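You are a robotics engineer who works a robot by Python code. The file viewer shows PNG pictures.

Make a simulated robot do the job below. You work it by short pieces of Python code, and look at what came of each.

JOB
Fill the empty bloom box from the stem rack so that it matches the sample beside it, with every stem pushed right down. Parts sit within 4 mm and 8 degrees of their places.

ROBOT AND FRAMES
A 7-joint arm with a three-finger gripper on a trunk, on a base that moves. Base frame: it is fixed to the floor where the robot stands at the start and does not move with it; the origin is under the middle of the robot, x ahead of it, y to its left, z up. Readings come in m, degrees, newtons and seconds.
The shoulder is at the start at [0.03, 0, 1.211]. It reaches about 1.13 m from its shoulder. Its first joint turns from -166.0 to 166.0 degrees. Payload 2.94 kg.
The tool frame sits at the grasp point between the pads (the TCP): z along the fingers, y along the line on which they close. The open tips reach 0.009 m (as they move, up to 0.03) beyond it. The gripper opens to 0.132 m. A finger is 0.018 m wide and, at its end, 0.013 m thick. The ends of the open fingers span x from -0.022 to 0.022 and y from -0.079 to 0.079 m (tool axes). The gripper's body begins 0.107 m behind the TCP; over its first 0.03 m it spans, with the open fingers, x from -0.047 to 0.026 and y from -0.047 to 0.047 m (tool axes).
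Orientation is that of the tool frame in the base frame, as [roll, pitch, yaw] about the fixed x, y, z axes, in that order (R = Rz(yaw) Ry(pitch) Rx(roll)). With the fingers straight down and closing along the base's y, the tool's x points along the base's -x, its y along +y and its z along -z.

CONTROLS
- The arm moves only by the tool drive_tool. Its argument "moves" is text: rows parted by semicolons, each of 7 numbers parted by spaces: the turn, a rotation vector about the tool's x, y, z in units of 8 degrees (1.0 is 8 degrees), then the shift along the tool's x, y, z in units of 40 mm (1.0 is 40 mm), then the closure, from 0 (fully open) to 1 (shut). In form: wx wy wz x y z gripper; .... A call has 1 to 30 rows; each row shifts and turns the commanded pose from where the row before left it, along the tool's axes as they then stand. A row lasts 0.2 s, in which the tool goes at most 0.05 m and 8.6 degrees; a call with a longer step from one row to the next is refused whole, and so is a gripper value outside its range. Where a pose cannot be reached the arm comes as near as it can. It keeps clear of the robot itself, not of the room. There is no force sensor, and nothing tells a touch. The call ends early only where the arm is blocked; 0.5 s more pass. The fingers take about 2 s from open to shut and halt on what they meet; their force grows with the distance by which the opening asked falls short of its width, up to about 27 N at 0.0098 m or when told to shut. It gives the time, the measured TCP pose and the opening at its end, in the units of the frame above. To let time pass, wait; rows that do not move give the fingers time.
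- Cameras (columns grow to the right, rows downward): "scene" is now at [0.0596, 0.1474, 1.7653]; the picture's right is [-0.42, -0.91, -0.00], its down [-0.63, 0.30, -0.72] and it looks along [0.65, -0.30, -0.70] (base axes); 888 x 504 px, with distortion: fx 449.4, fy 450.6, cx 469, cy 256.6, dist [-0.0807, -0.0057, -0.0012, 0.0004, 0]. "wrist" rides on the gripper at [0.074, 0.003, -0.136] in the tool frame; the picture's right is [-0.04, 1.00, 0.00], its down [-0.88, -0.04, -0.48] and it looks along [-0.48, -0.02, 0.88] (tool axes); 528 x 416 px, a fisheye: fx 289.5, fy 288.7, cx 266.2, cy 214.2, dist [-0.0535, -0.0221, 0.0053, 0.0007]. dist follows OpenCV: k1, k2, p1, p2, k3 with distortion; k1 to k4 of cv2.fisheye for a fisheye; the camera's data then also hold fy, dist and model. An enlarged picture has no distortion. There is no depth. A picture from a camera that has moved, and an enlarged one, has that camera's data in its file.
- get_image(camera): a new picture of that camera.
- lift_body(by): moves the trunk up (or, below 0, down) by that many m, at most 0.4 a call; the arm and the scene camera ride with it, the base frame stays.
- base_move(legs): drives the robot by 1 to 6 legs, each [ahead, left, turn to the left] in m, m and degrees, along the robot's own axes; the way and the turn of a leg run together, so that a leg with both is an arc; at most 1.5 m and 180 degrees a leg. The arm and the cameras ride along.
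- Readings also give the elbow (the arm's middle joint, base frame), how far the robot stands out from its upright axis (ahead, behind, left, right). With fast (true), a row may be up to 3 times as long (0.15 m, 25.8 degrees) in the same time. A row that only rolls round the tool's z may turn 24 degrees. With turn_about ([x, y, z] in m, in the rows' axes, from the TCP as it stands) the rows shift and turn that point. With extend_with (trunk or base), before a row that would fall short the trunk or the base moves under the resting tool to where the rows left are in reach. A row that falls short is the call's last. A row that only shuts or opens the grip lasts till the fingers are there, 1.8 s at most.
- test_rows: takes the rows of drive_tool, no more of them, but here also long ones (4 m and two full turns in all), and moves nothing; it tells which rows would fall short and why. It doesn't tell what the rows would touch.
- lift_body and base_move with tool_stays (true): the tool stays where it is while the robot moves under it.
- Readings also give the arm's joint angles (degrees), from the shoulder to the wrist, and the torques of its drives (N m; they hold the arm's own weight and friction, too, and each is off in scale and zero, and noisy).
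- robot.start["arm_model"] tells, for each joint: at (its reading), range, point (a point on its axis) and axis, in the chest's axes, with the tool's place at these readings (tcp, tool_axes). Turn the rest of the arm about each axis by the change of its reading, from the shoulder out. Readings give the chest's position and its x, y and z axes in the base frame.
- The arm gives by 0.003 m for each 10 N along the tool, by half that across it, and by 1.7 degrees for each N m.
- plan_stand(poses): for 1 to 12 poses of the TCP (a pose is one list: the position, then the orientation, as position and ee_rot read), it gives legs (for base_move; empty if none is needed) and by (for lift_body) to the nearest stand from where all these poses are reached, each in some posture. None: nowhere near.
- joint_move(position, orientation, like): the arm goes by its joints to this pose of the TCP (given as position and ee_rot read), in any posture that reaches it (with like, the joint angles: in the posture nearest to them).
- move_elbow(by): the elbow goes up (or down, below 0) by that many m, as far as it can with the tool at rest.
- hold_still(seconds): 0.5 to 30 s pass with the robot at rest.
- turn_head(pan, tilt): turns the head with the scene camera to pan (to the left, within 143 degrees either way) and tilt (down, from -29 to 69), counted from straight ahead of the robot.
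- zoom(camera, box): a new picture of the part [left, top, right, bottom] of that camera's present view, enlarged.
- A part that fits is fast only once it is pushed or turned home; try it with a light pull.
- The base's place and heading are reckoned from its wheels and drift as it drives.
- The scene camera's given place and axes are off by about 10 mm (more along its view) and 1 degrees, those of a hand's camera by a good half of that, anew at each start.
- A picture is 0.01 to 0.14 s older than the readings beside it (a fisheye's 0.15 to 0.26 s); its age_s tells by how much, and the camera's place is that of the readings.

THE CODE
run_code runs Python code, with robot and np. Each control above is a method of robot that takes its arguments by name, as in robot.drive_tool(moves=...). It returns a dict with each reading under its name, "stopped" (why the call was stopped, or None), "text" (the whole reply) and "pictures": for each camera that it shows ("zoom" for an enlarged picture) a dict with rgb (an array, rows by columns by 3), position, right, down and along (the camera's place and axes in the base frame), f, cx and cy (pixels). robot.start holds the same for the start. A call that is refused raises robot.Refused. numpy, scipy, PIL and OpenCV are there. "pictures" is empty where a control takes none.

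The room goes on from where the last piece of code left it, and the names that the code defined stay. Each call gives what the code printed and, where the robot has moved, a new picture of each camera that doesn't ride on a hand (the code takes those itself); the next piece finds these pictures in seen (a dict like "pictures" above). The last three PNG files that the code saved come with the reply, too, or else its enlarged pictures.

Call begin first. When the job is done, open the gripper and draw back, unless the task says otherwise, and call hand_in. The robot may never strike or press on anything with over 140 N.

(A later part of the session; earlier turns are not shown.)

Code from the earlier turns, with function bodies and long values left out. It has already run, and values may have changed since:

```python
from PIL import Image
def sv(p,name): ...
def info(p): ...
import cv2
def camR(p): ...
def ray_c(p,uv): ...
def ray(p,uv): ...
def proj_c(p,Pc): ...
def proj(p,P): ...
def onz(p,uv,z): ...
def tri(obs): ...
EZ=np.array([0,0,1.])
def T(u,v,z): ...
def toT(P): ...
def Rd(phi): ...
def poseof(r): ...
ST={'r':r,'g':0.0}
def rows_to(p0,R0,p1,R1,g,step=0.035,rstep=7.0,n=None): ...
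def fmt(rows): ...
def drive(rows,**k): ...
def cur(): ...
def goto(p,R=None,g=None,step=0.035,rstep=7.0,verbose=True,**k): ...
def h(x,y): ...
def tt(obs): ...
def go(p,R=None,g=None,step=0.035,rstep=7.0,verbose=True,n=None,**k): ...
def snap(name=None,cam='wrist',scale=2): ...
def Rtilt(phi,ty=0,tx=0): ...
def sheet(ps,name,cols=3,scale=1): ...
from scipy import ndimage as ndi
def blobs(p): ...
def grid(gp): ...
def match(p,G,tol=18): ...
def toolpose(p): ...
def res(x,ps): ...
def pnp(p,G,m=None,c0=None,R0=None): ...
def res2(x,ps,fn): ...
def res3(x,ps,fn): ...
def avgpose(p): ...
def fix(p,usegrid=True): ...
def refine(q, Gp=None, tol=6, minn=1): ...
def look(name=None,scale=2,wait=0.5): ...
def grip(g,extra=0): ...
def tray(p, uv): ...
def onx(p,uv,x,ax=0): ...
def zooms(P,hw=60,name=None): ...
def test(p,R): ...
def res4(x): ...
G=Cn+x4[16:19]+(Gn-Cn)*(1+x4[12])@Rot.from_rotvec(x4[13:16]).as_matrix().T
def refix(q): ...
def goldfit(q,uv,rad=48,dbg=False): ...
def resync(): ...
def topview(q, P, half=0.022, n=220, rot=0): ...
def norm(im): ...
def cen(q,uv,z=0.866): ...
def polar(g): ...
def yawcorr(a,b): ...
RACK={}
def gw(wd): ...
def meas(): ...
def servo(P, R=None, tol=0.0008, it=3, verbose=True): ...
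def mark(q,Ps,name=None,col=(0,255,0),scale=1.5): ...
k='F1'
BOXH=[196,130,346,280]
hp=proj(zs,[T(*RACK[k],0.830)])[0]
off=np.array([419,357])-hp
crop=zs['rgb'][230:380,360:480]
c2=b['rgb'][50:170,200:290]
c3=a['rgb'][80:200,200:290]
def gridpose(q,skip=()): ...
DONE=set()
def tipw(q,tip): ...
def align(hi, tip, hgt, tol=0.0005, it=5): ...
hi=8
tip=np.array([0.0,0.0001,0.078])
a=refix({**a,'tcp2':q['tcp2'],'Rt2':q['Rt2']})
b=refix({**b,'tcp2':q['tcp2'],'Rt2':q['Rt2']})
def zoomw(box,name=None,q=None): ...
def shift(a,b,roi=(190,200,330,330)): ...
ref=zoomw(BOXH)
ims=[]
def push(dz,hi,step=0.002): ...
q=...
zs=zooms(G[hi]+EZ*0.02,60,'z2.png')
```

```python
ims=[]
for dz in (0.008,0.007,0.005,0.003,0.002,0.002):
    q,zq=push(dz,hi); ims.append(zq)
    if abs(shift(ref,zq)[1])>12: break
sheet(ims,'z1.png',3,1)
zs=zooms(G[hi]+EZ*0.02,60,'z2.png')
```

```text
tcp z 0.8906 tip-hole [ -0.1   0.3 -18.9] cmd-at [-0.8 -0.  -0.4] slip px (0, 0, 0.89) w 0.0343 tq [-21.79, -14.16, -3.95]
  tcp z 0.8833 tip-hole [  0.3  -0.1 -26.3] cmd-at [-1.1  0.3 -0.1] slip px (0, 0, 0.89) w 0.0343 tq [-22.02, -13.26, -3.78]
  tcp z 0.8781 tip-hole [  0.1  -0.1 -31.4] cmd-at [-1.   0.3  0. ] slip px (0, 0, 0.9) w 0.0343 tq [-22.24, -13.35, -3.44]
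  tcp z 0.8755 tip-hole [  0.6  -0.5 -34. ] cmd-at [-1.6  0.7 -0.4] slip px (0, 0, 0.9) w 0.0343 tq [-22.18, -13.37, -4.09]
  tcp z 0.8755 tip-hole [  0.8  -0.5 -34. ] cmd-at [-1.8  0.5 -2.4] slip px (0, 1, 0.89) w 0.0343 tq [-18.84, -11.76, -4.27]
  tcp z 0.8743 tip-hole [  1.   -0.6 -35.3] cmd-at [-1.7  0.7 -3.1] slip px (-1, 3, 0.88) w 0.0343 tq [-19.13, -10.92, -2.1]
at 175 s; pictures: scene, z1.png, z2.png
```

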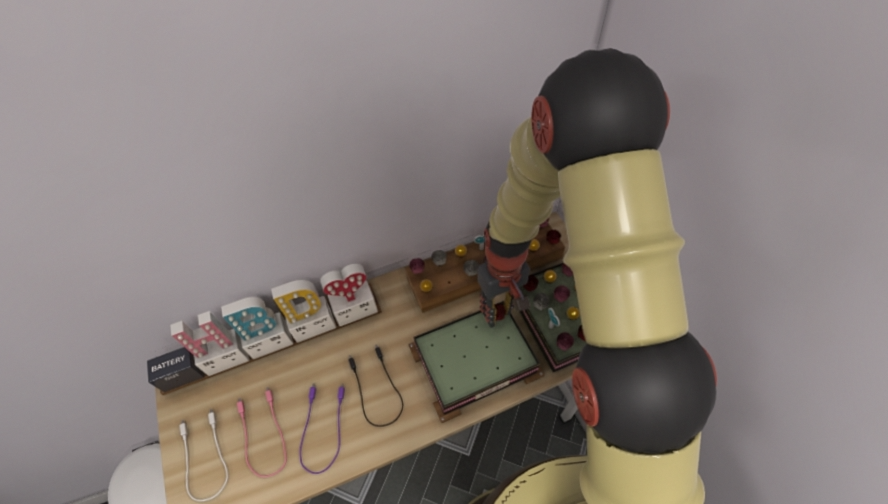

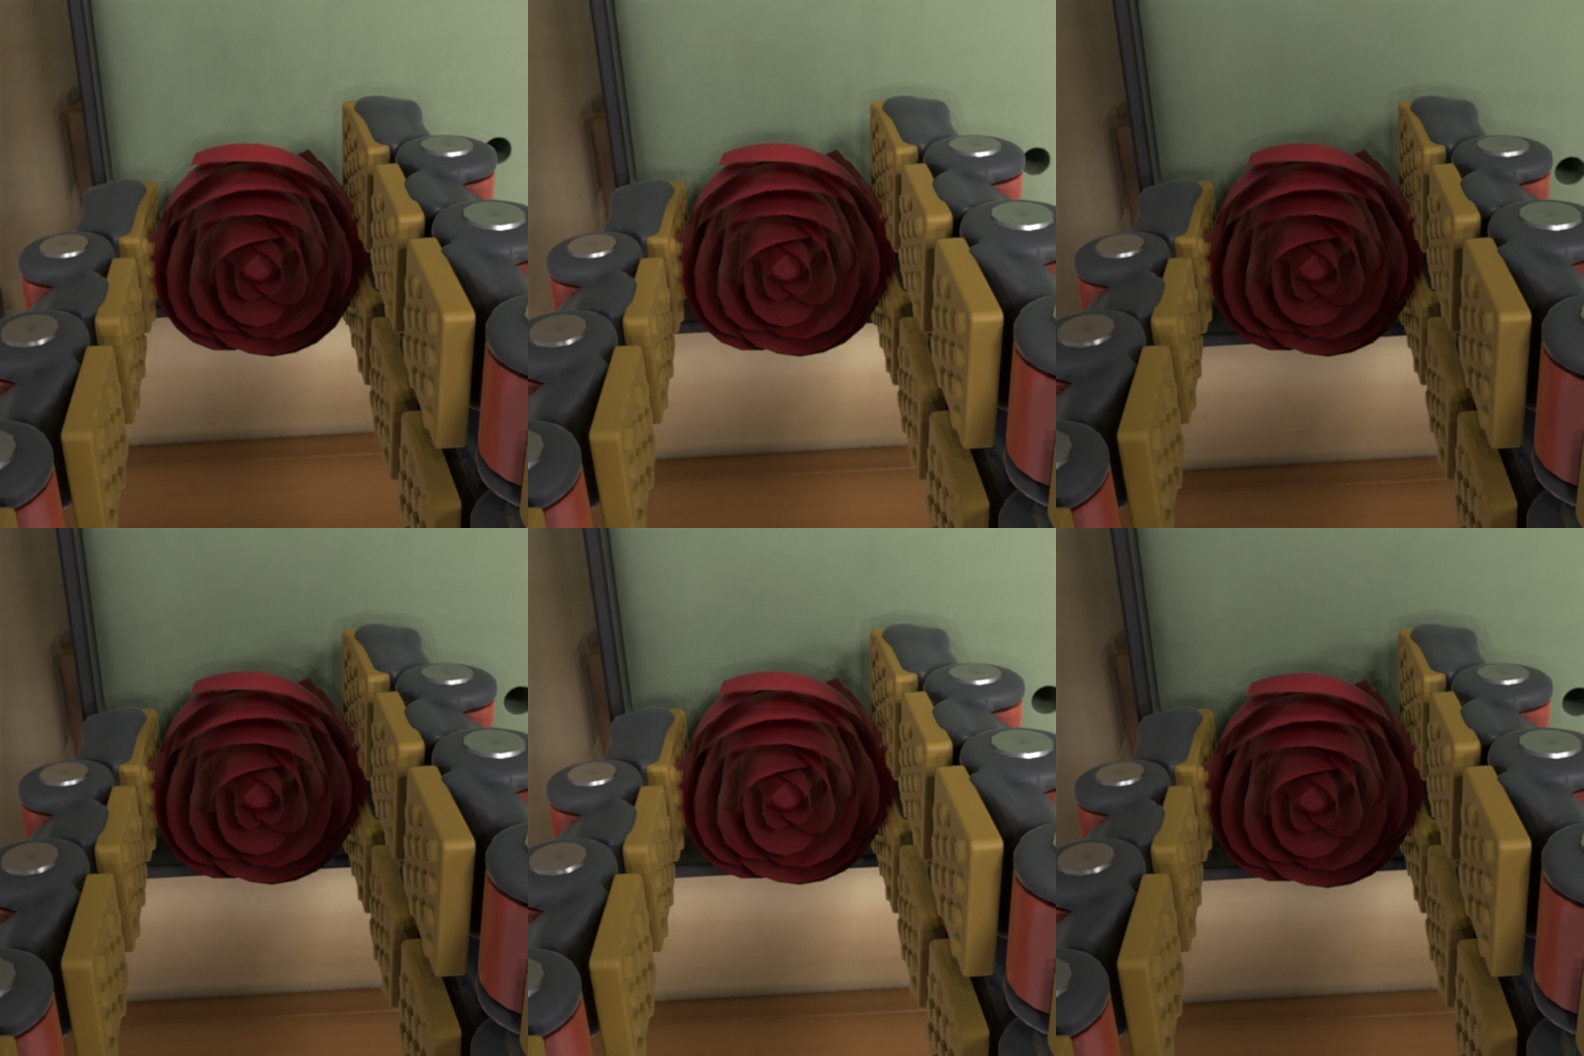

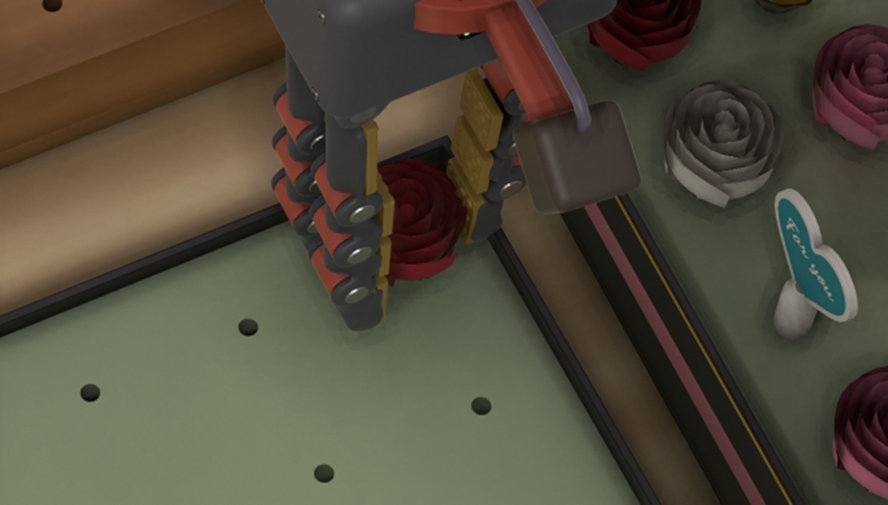

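```python
go(ST['cp']+EZ*0.002,verbose=False)
print(grip(gw(0.042))); q=look(); a=zoomw(BOXH)
go(ST['cp']+EZ*0.05,step=0.008)
DONE.add(8)
grip(gw(0.07))
def crop(q,P,hw=44):
    c=proj(q,[P])[0]; x0=int(np.clip(c[0]-hw,0,528-2*hw)); y0=int(np.clip(c[1]-hw,0,416-2*hw))
    return zoomw([x0,y0,x0+2*hw,y0+2*hw],q=q)
VV=[]
for (u,v) in [(0.53,-0.33),(0.53,-0.41),(0.53,-0.49),(0.47,-0.41),(0.60,-0.41)]:
    go(T(u,v,0.94),Rd(200),verbose=False); q=gridpose(look()); print(q.get('nh'),q.get('dp'))
    VV.append((crop(q,G[8]+EZ*0.03),crop(q,T(0.559,-0.460,0.861)),crop(q,T(0.504,-0.460,0.861))))
sheet([mark(v[j],[P],scale=1) for j,P in enumerate([G[8]+EZ*0.035,T(0.559,-0.460,0.866)]) for v in VV[:3]],'z1.png',3)
```

```text
0.0417
at [ 0.5202 -0.3593  0.9215] err mm [ 0.5 -1.7 -1.6] rot [-0.1 -0.2 -0.2] w 0.0417 j [-7.1, 32.4, 5.3, 117.9, 0.0, 23.9, -12.5] ch [0.0855, -0.223, 1.2115]
11 [ 0.6945 -0.1188  0.7938]
11 [ 0.8064 -0.4302  0.2105]
11 [ 0.1813 -0.9683  0.0851]
10 [ 0.6173 -0.1931  0.4602]
7 [ 0.3041 -0.5229  0.6036]
at 189 s; pictures: scene, z1.png
```

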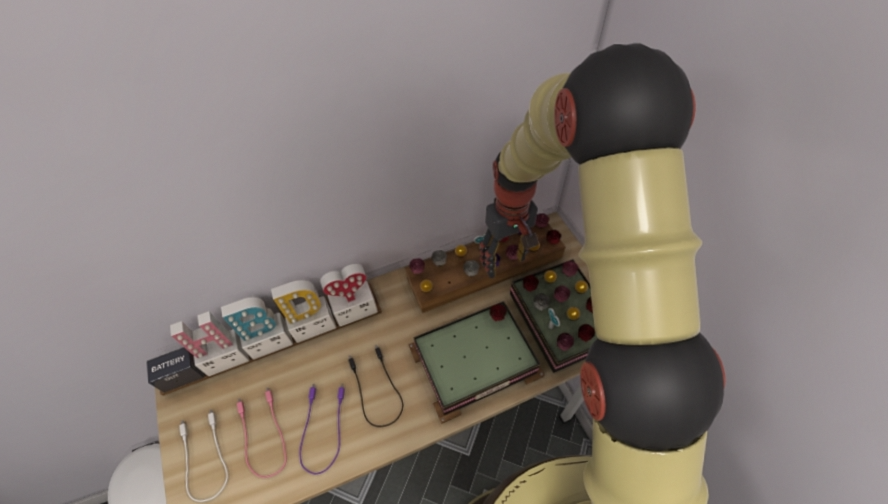

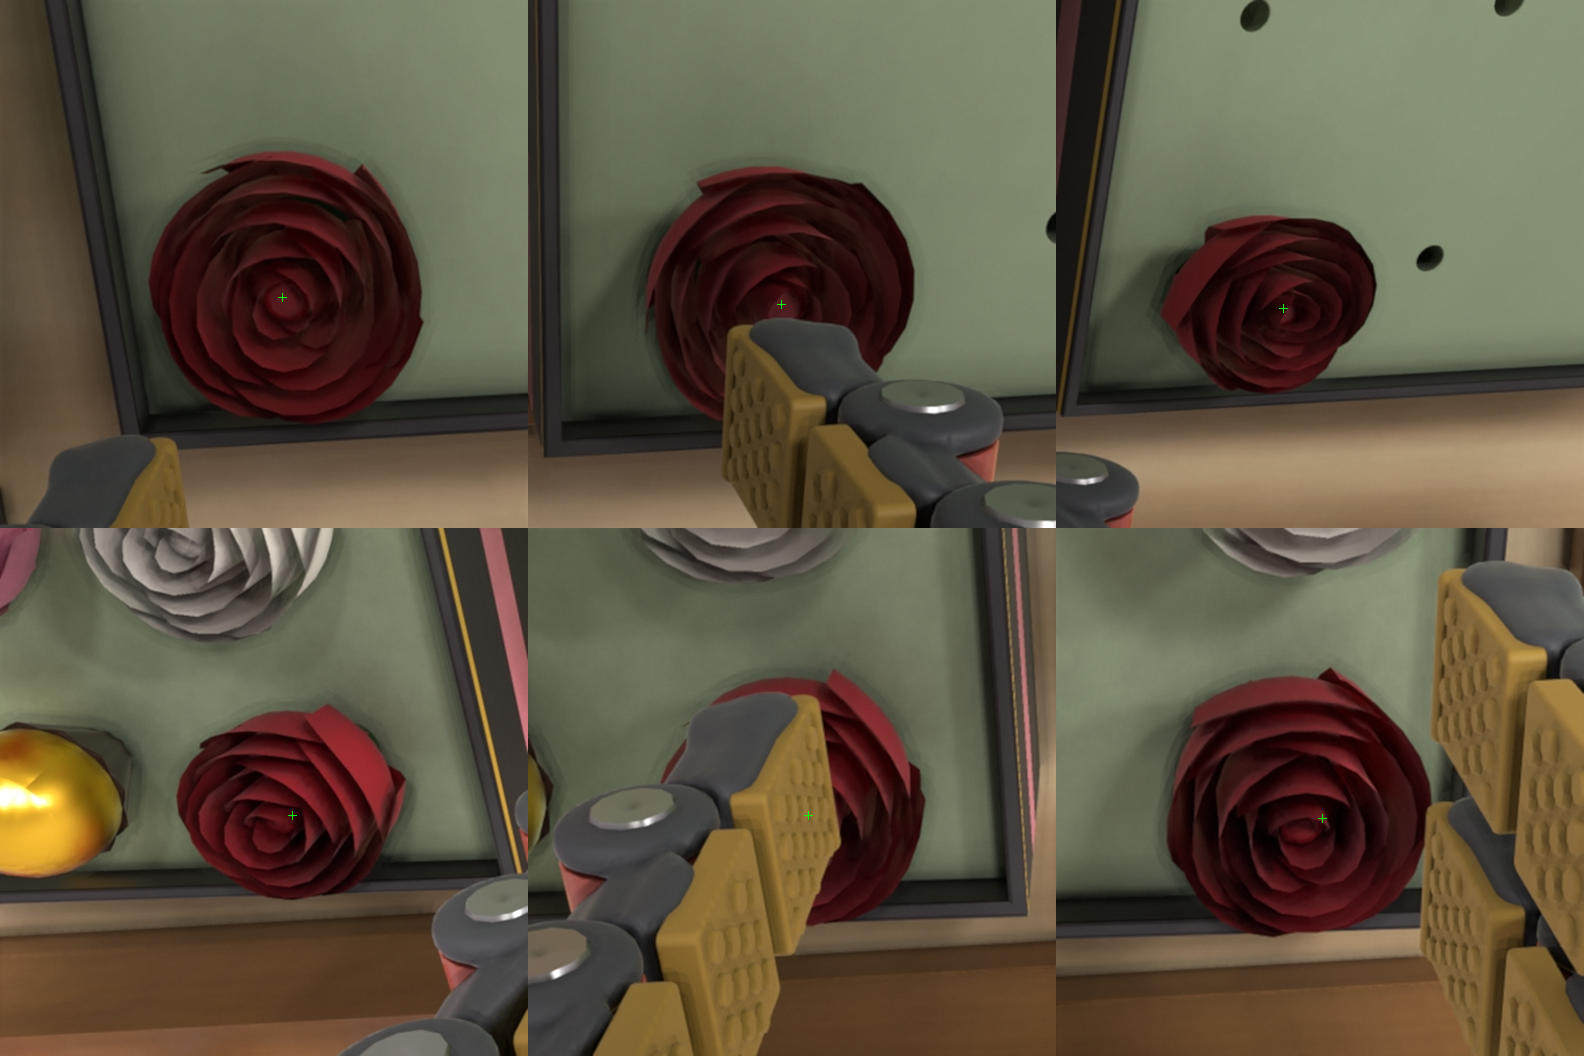

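```python
print('placed tipL',tt([(VV[0][0],(203,172)),(VV[1][0],(170,182)),(VV[2][0],(151,231))]))
print('placed tipR',tt([(VV[0][0],(362,164)),(VV[1][0],(334,183))]))
print('placed bud',tt([(VV[0][0],(286,302)),(VV[2][0],(245,313))]), toT(G[8]))
print('sample tip',tt([(VV[0][1],(329,177)),(VV[1][1],(307,142)),(VV[2][1],(276,140))]))
print('sample tip2',tt([(VV[0][1],(404,241)),(VV[1][1],(391,239))]))
print('sample bud',tt([(VV[0][1],(268,306)),(VV[2][1],(245,303))]))
print('rim box',tt([(VV[0][0],(124,430)),(VV[1][0],(17,455)),(VV[2][0],(5,415))]), 'rim sample',tt([(VV[1][1],(498,387)),(VV[0][1],(512,343))]))
def plane_sweep(views,P,half=0.012,zr=np.arange(-0.008,0.0081,0.0005)):
    sc=[]
    for dz in zr:
        ims=[norm(topview(v,P+EZ*dz,half,96)).astype(float) for v in views]
        ims=[(i-i.mean())/i.std() for i in ims]
        sc.append(np.mean([(ims[a]*ims[b]).mean() for a in range(len(ims)) for b in range(a)]))
    return zr[int(np.argmax(sc))]+P[2],np.round(max(sc),2)
print(plane_sweep([VV[0][0],VV[4][0],VV[2][0]],G[8]+EZ*0.033,0.008))
print(plane_sweep([VV[0][1],VV[2][1],VV[4][1]],T(0.5605,-0.4625,0.864),0.008))
sheet([v[j] for j in (0,1) for v in VV[3:]]+[VV[0][2],VV[2][2]],'z1.png',3)
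```

```text
placed tipL (array([ 0.507 , -0.3684,  0.8511]), [0.0005, 0.001, 0.0007])
placed tipR (array([ 0.5057, -0.3458,  0.8597]), [0.0004, 0.0004])
placed bud (array([ 0.5206, -0.3567,  0.871 ]), [0.0002, 0.0002]) [ 0.521  -0.3578  0.8315]
sample tip (array([ 0.5438, -0.4564,  0.8477]), [0.0001, 0.0002, 0.0002])
sample tip2 (array([ 0.5601, -0.446 ,  0.8467]), [0.0009, 0.0009])
sample bud (array([ 0.56  , -0.4634,  0.8695]), [0.0009, 0.0009])
rim box (array([ 0.5521, -0.3898,  0.8388]), [0.0022, 0.0011, 0.0011]) rim sample (array([ 0.5898, -0.4321,  0.8413]), [0.0018, 0.0018])
(np.float64(0.8685155282468316), np.float64(0.19))
(np.float64(0.8705), np.float64(0.35))
at 189 s; pictures: z1.png
```

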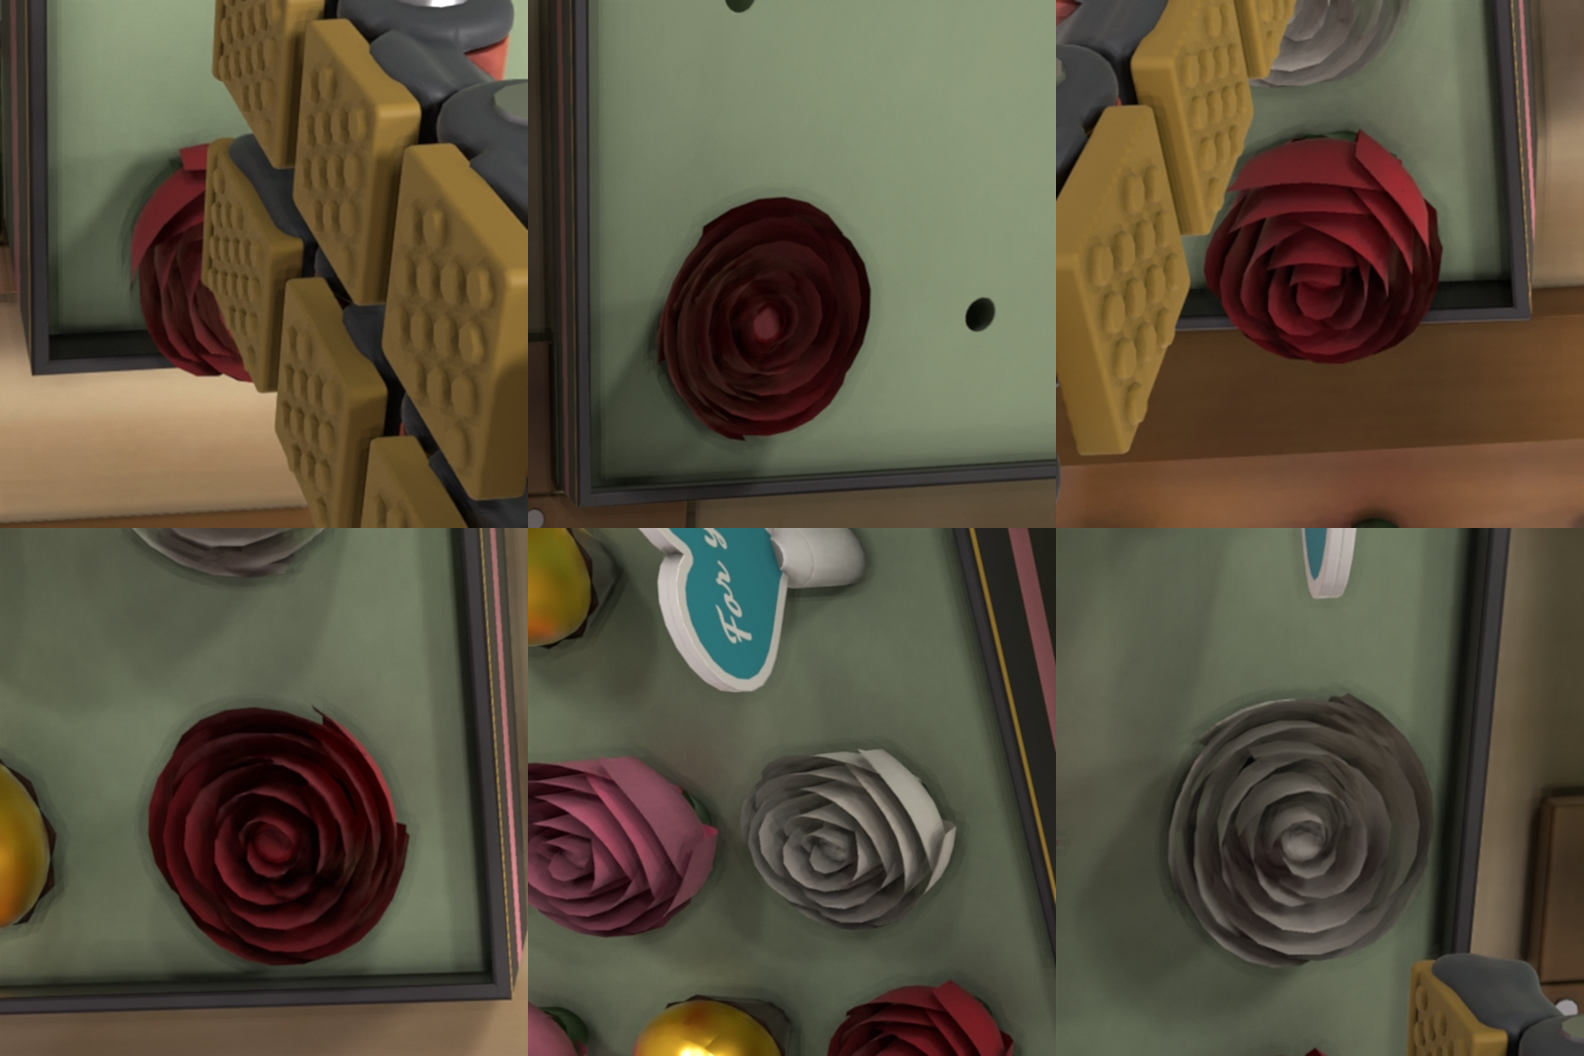

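```python
go(np.r_[G[8][:2],0.93],Rd(200),g=gw(0.044),verbose=False); grip(gw(0.044))
tip0=np.array([0,0,0.044])
q=align(8,tip0,0.03,tol=0.0007)
go(ST['cp']-EZ*0.03,step=0.006,verbose=False)
q=align(8,tip0,0.0,tol=0.0007,it=2)
print(grip(gw(0.030))); q=gridpose(look()); ref=zoomw(BOXH); ims=[ref]
print(toT(ST['cp']-q['tcp2'])*1000,ST['r']['joint torques'][1:4])
for dz in (-0.0015,-0.0015,-0.0015):
    q,zq=push(dz,8); ims.append(zq)
sheet(ims,'z1.png',2,1)
```

```text
align 0 err mm [ -1.4   1.6 -23.5] holes 11 dp [ 0.3 -0.3 -0.1] tilt [ 0.1  -0.24]
  align 1 err mm [-0.  -0.1 -4.1] holes 11 dp [-0.2 -0.2  0.1] tilt [ 0.09 -0.27]
  align 2 err mm [ 0.1 -0.2 -1.5] holes 11 dp [ 0.2 -0.6  0.2] tilt [ 0.14 -0.27]
  align 3 err mm [ 0.1 -0.2 -1. ] holes 11 dp [ 1.4 -0.7  0.3] tilt [ 0.18 -0.28]
  align 0 err mm [-0.8 -0.9 -0.8] holes 10 dp [ 1.4 -0.7 -0.1] tilt [ 0.09 -0.23]
  align 1 err mm [-0.2  0.5  0.1] holes 10 dp [ 0.8 -1.1 -0.9] tilt [ 0.1  -0.24]
0.0347
[-1.5934  0.6287  0.9577] [-22.0, -13.55, -4.08]
  tcp z 0.8764 tip-hole [ -0.2  -0.5 -33.1] cmd-at [-1.5  0.6  1.2] slip px (0, 0, 0.99) w 0.0347 tq [-21.61, -13.82, -3.7]
  tcp z 0.8778 tip-hole [ -0.3  -0.5 -31.7] cmd-at [-1.3  0.6  1.3] slip px (0, 0, 0.99) w 0.0347 tq [-22.39, -14.14, -3.32]
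  tcp z 0.8796 tip-hole [ -0.5  -0.5 -29.9] cmd-at [-1.2  0.5  1. ] slip px (0, 0, 0.99) w 0.0347 tq [-21.87, -13.47, -4.36]
at 203 s; pictures: scene, z1.png
```

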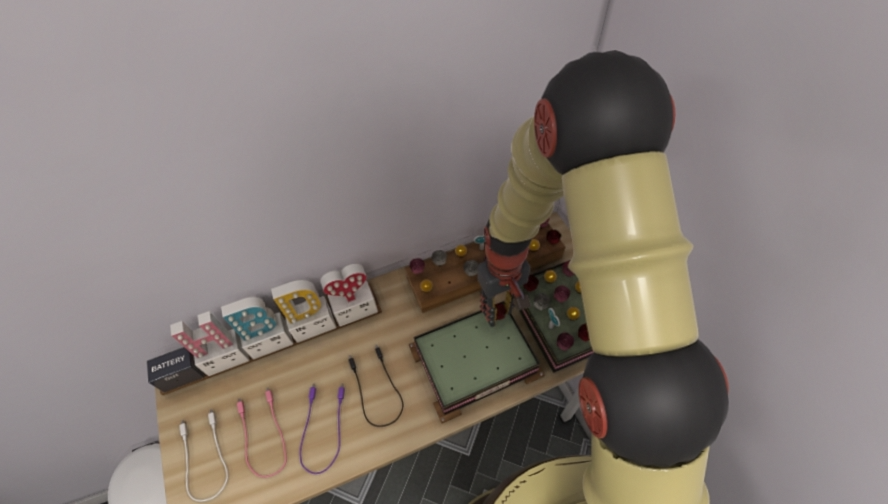

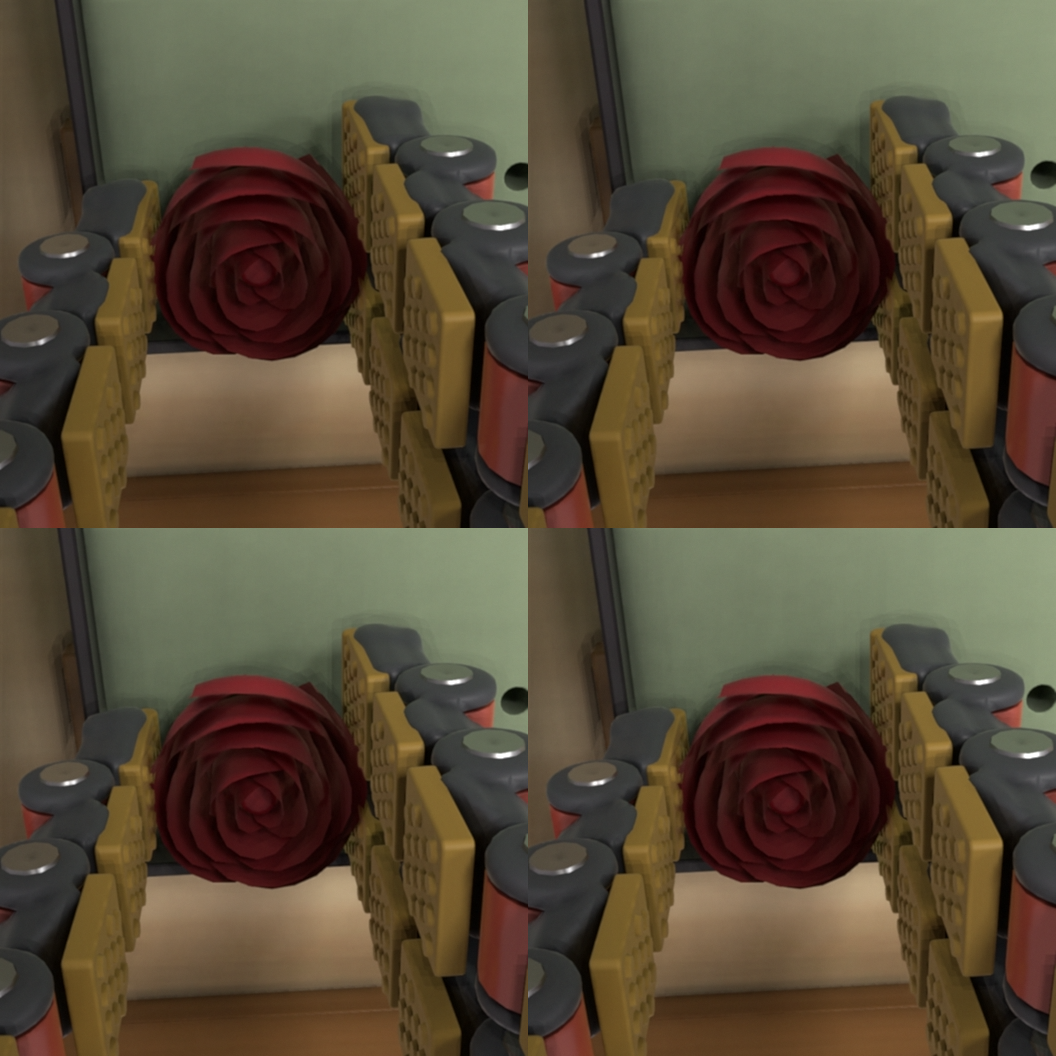

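```python
print(grip(gw(0.0245))); q=gridpose(look()); ref=zoomw(BOXH); ims=[ref]
for dz in (0.005,0.002,0.0015,0.0015,0.0015,0.0015):
    q,zq=push(dz,8); ims.append(zq)
    if abs(shift(ref,zq)[1])>8: break
sheet(ims[-4:],'z1.png',2,1)
```

```text
0.0347
  tcp z 0.8751 tip-hole [ -0.5  -0.2 -34.4] cmd-at [-1.   0.8  0.5] slip px (0, 0, 0.99) w 0.0347 tq [-21.14, -13.09, -3.66]
  tcp z 0.8751 tip-hole [ -0.5  -0.1 -34.4] cmd-at [-1.2  0.9 -1.4] slip px (0, 0, 0.99) w 0.0347 tq [-19.56, -13.92, -3.86]
  tcp z 0.8750 tip-hole [ -0.5  -0.1 -34.6] cmd-at [-1.3  1.  -2.8] slip px (0, 0, 0.99) w 0.0347 tq [-18.37, -12.46, -4.72]
  tcp z 0.8747 tip-hole [ -0.2  -0.2 -34.8] cmd-at [-1.5  1.1 -4.1] slip px (0, 0, 0.98) w 0.0347 tq [-17.13, -11.98, -4.68]
  tcp z 0.8748 tip-hole [  0.   -0.4 -34.7] cmd-at [-1.6  1.2 -5.7] slip px (0, 1, 0.98) w 0.0347 tq [-15.81, -10.17, -2.7]
  tcp z 0.8746 tip-hole [  0.4  -0.7 -34.9] cmd-at [-1.9  1.4 -7. ] slip px (0, 1, 0.94) w 0.0345 tq [-13.64, -9.33, -2.66]
at 211 s; pictures: scene, z1.png
```

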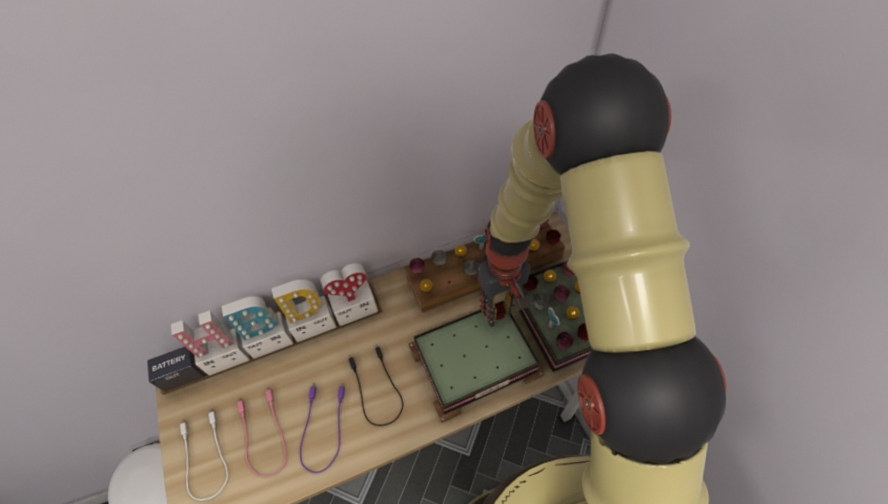

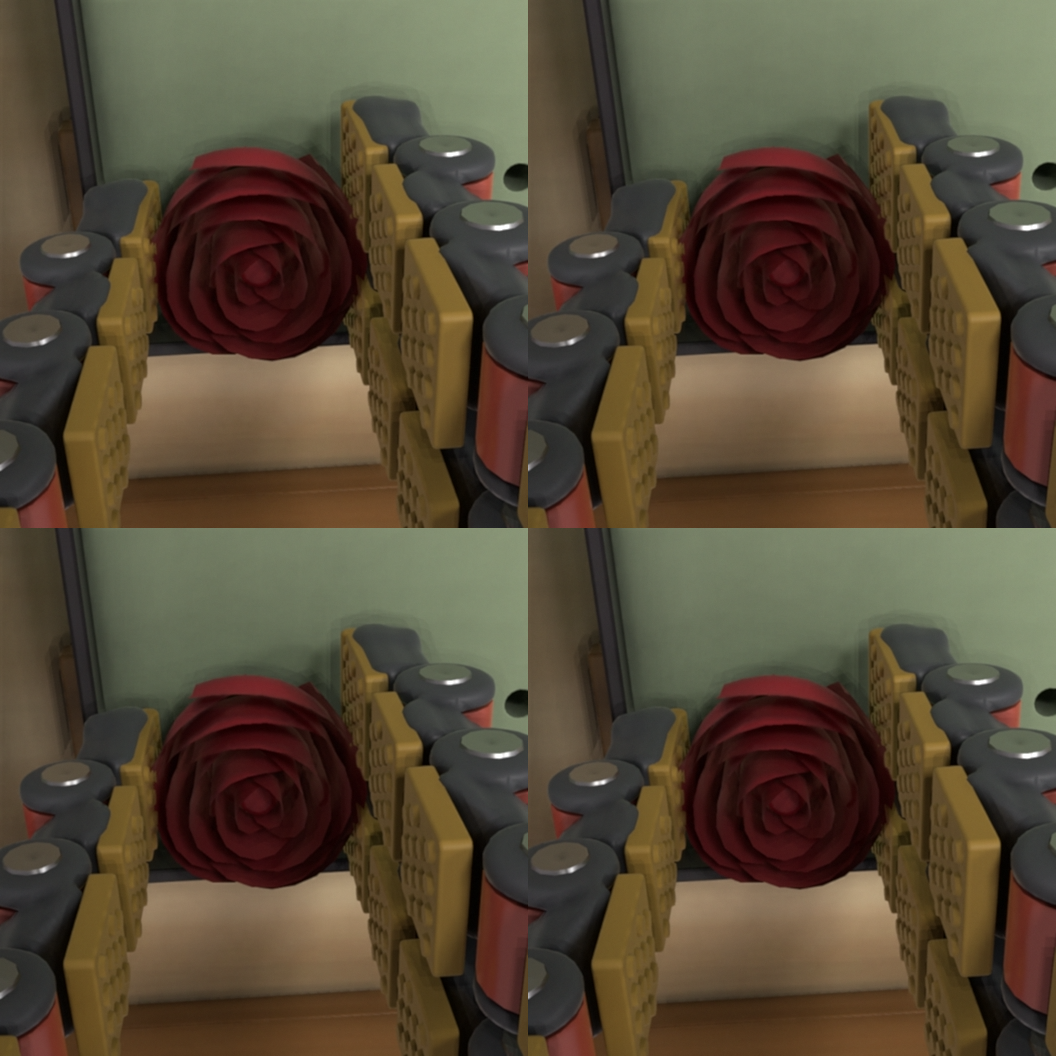

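```python
for dz in (-0.007,-0.0015,-0.0015,-0.0015):
    q,zq=push(dz,8)
    if (ST['cp']-q['tcp2'])[2]>0.003: break
```

```text
tcp z 0.8747 tip-hole [  0.5  -0.7 -34.8] cmd-at [-1.8  1.3 -0.1] slip px (-1, 1, 0.94) w 0.0345 tq [-20.03, -11.91, -2.15]
  tcp z 0.8751 tip-hole [ -0.2  -0.3 -34.4] cmd-at [-1.2  1.   1. ] slip px (-1, 1, 0.94) w 0.0345 tq [-21.19, -14.2, -3.96]
  tcp z 0.8762 tip-hole [ -0.2  -0.3 -33.3] cmd-at [-1.2  1.   1.4] slip px (-1, 1, 0.94) w 0.0345 tq [-21.39, -13.37, -3.75]
  tcp z 0.8779 tip-hole [ -0.2  -0.3 -31.6] cmd-at [-1.1  0.9  1.2] slip px (-1, 1, 0.95) w 0.0345 tq [-22.21, -12.24, -2.8]
at 215 s; pictures: scene, 444_zoom.png, 448_zoom.png, 452_zoom.png
```

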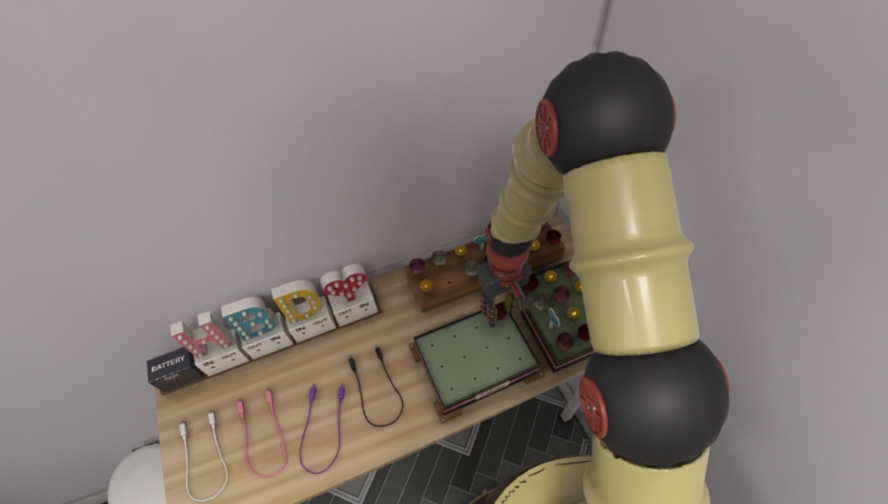

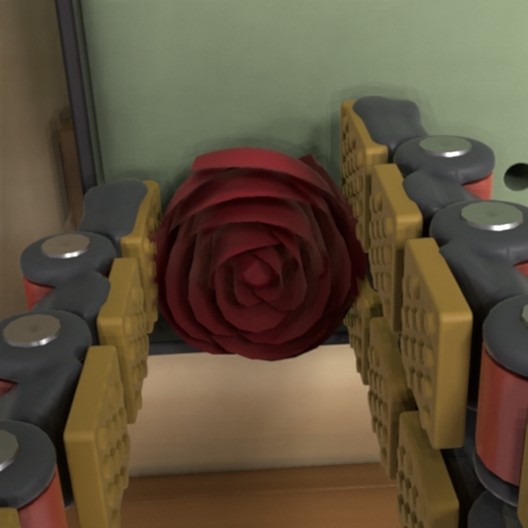

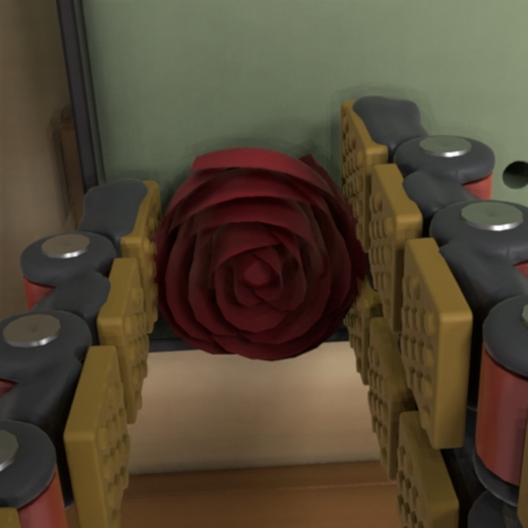

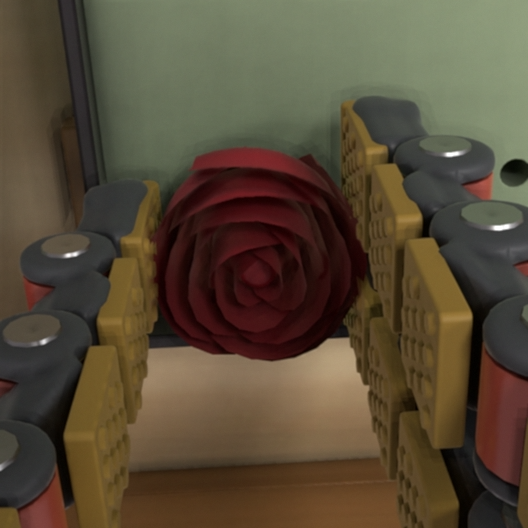

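```python
q,zq=push(0.0065,8)
go(ST['cp']+EZ*0.002,verbose=False)
print(grip(gw(0.042))); look()
go(ST['cp']+EZ*0.06,step=0.008,verbose=False)
grip(gw(0.11))
go(T(0.50,-0.22,0.95),Rd(110))
Rs=Rtilt(110,-28); print(toT(Rs[:,2]))
tx=test(T(0.50,-0.22,0.885),Rs); print(tx)
if 'every row' in tx:
    go(T(0.50,-0.22,0.885),Rs,step=0.015)
    q=gridpose(look('w1.png')); print(q.get('nh'),q.get('dp'))
    cs=[crop(q,G[8]+EZ*0.012),crop(q,T(0.395,-0.463,0.845))]
    sheet([mark(cs[0],[G[8]]),mark(cs[1],[T(0.395,-0.463,0.8315)])],'z1.png',2)
```

```text
tcp z 0.8749 tip-hole [ -0.2  -0.6 -34.7] cmd-at [-1.5  1.3 -2.2] slip px (0, 1, 0.95) w 0.0345 tq [-19.06, -13.02, -4.16]
0.0418
at [ 0.5013 -0.2196  0.9477] err mm [ 1.3  0.4 -2.3] rot [ 0.1 -0.1 -0.5] w 0.1103 j [-23.0, 22.9, 13.1, 118.4, 0.5, 25.3, 93.3] ch [0.0862, -0.2204, 1.2105]
[ 0.     -0.4695 -0.8829]
every row is in reach
at [ 0.5017 -0.22    0.8834] err mm [ 1.7  0.  -1.6] rot [ 0.2  -0.18 -0.21] w 0.1103 j [-37.8, 31.7, 21.5, 108.2, -47.1, 37.3, 150.9] ch [0.086, -0.2205, 1.2098]
10 [1.6462 0.1408 0.0792]
at 228 s; pictures: scene, w1.png, z1.png
```

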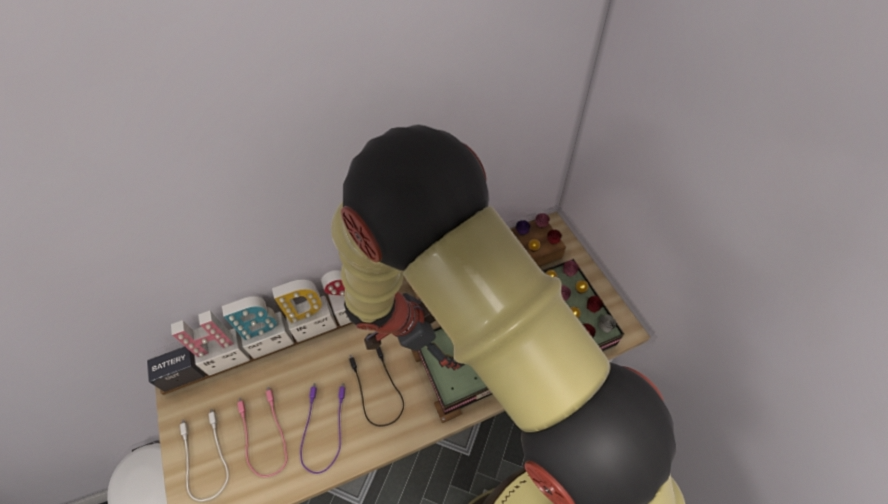

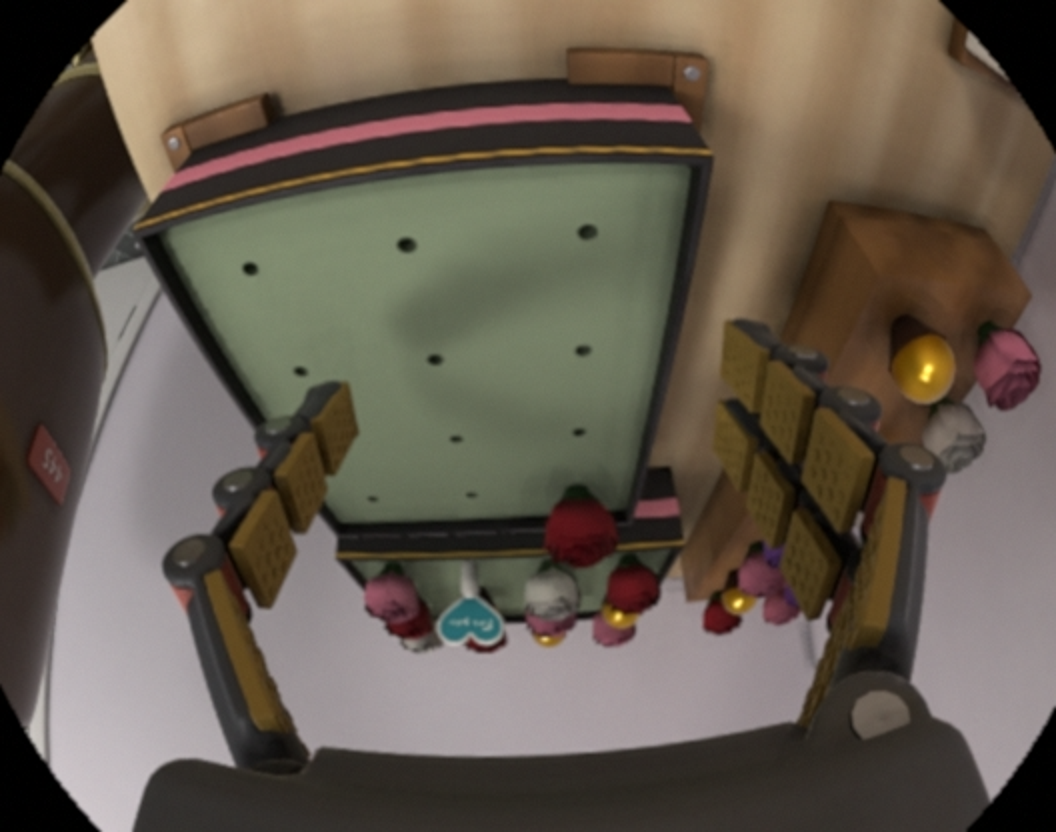

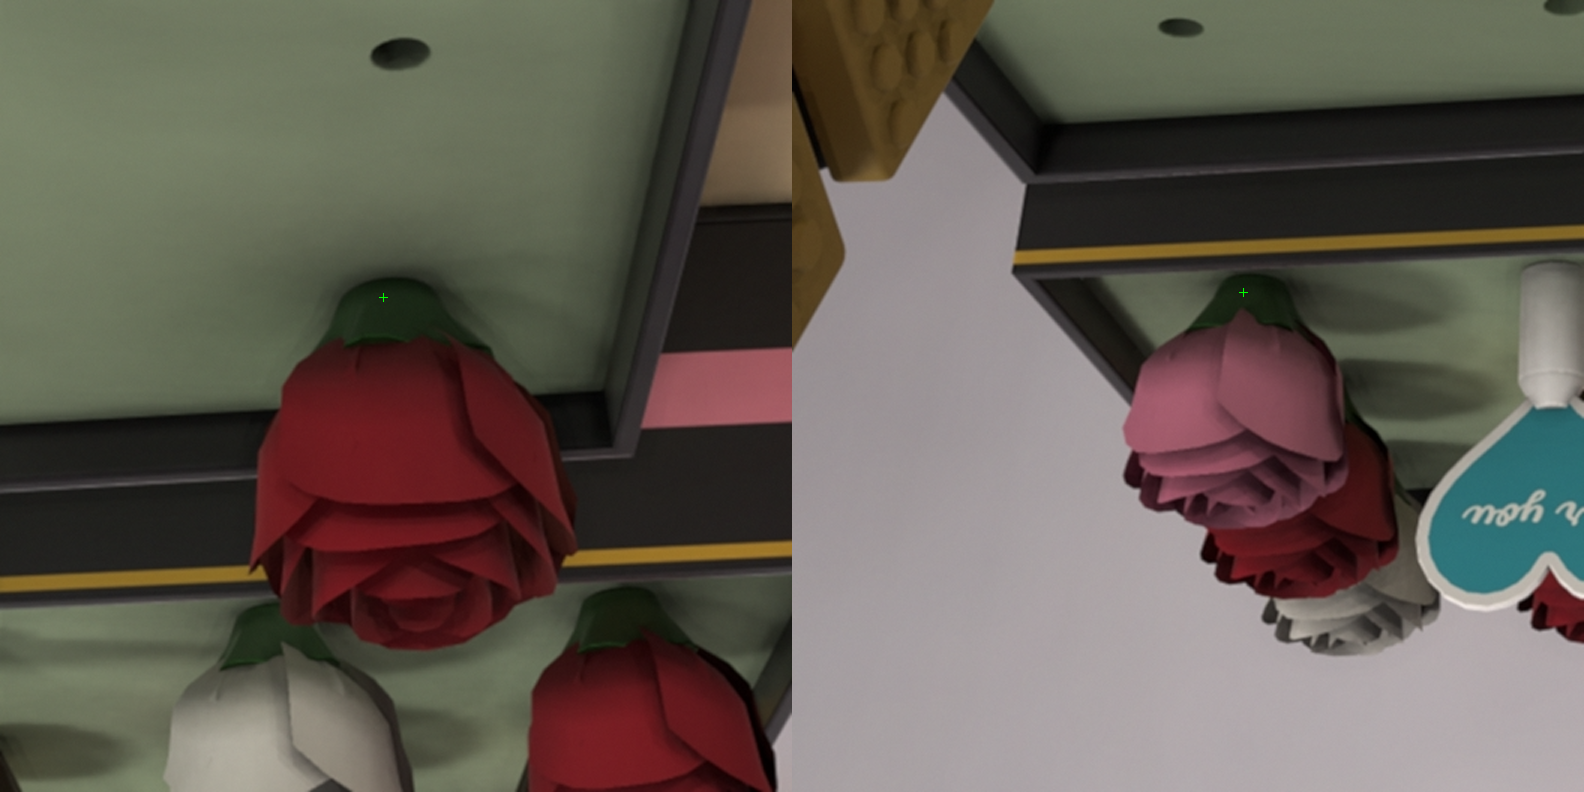

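```python
print('bias check',proj(cs[0],[G[9]])[0]*1.5)
go(T(0.50,-0.22,0.96),Rd(110),step=0.02,verbose=False)
go(T(0.55,-0.28,0.96),Rd(200))
R200=Rd(200)
def pick(k,wopen,wask,z=0.8745,R=R200,P=None,top=0.866,zs_=0.912):
    P=T(*RACK[k],0) if P is None else P
    go(P+EZ*0.96,R,g=gw(wopen),verbose=False); 
    if abs(ST['r']['width']-wopen)>0.002: grip(gw(wopen),1)
    q=look(); assert abs(ST['r']['width']-wopen)<0.002, ST['r']['width']
    go(P+EZ*zs_,step=0.012,verbose=False); q=look()
    for i in range(3):
        e=P+EZ*zs_-q['tcp2']
        if np.linalg.norm(e[:2])<0.0007: break
        go(ST['cp']+e*0.8,verbose=False); q=look()
    a=mark(zoomw(BOXH),[P+EZ*top],scale=1)
    go(ST['cp']+EZ*(z+0.012-q['tcp2'][2]),step=0.007,verbose=False); q=look()
    e=P+EZ*z-q['tcp2']; e[:2]*=0.6
    go(ST['cp']+e,step=0.005,verbose=False); q=look()
    print('at grasp',(toT(q['tcp2']-P-EZ*z)*1000).round(1),'cmd-at',(toT(ST['cp']-q['tcp2'])*1000).round(1))
    b=mark(zoomw(BOXH),[P+EZ*top],scale=1)
    assert abs((q['tcp2']-P)[2]-z)<0.0025 and np.linalg.norm((q['tcp2']-P)[:2])<0.0025
    grip(gw(wask)); q=look(); ST['zg']=q['tcp2'][2]; print('width',ST['r']['width'],'z',ST['zg'])
    c=zoomw(BOXH)
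    go(ST['cp']+EZ*0.04,step=0.006,verbose=False)
    go(ST['cp']+EZ*0.04,step=0.012,verbose=False); q=look(); d=zoomw(BOXH)
    print('lifted; width',ST['r']['width'],'slip',shift(c,d))
    return [a,b,c['rgb'],d['rgb']],d
def tipfind(d,zt=0.073):
    im=d['rgb'].astype(float); m=(im[...,1]>im[...,0]+3)&(im[...,1]>im[...,2]+8)
    m[:105]=False; m[190:]=False; m[:,:205]=False; m[:,290:]=False
    lab,n=ndi.label(ndi.binary_opening(m,iterations=1))
    if n==0: return None
    i=1+np.argmax([(lab==j).sum() for j in range(1,n+1)]); ys,xs=np.nonzero(lab==i)
    y0=ys.min(); cx=xs[ys<y0+11].mean(); cy=y0-0.5+10.7
    t=onx(d,[(cx,cy)],zt,2)[0]; print('tip px',round(cx,1),round(cy,1),'area',len(xs),'tool mm',(t*1000).round(1))
    return t
ims,d=pick('F2',0.045,0.028)
t=tipfind(d)
sheet(ims,'z1.png',2)
```

```text
bias check [395.5164  51.8437]
at [ 0.5518 -0.2788  0.9599] err mm [ 1.8  1.2 -0.1] rot [-0.  -0.1 -0.3] w 0.1103 j [-16.4, 25.6, 12.7, 110.3, 0.2, 31.0, -3.4] ch [0.0864, -0.2218, 1.211]
at grasp [ 0.  -1.2  0.8] cmd-at [-1.   1.5 -0.8]
width 0.0346 z 0.8756154737484672
lifted; width 0.0346 slip (0, -1, 0.86)
tip px 250.8 139.2 area 98 tool mm [ 0.3  1.4 73. ]
at 248 s; pictures: scene, z1.png
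```

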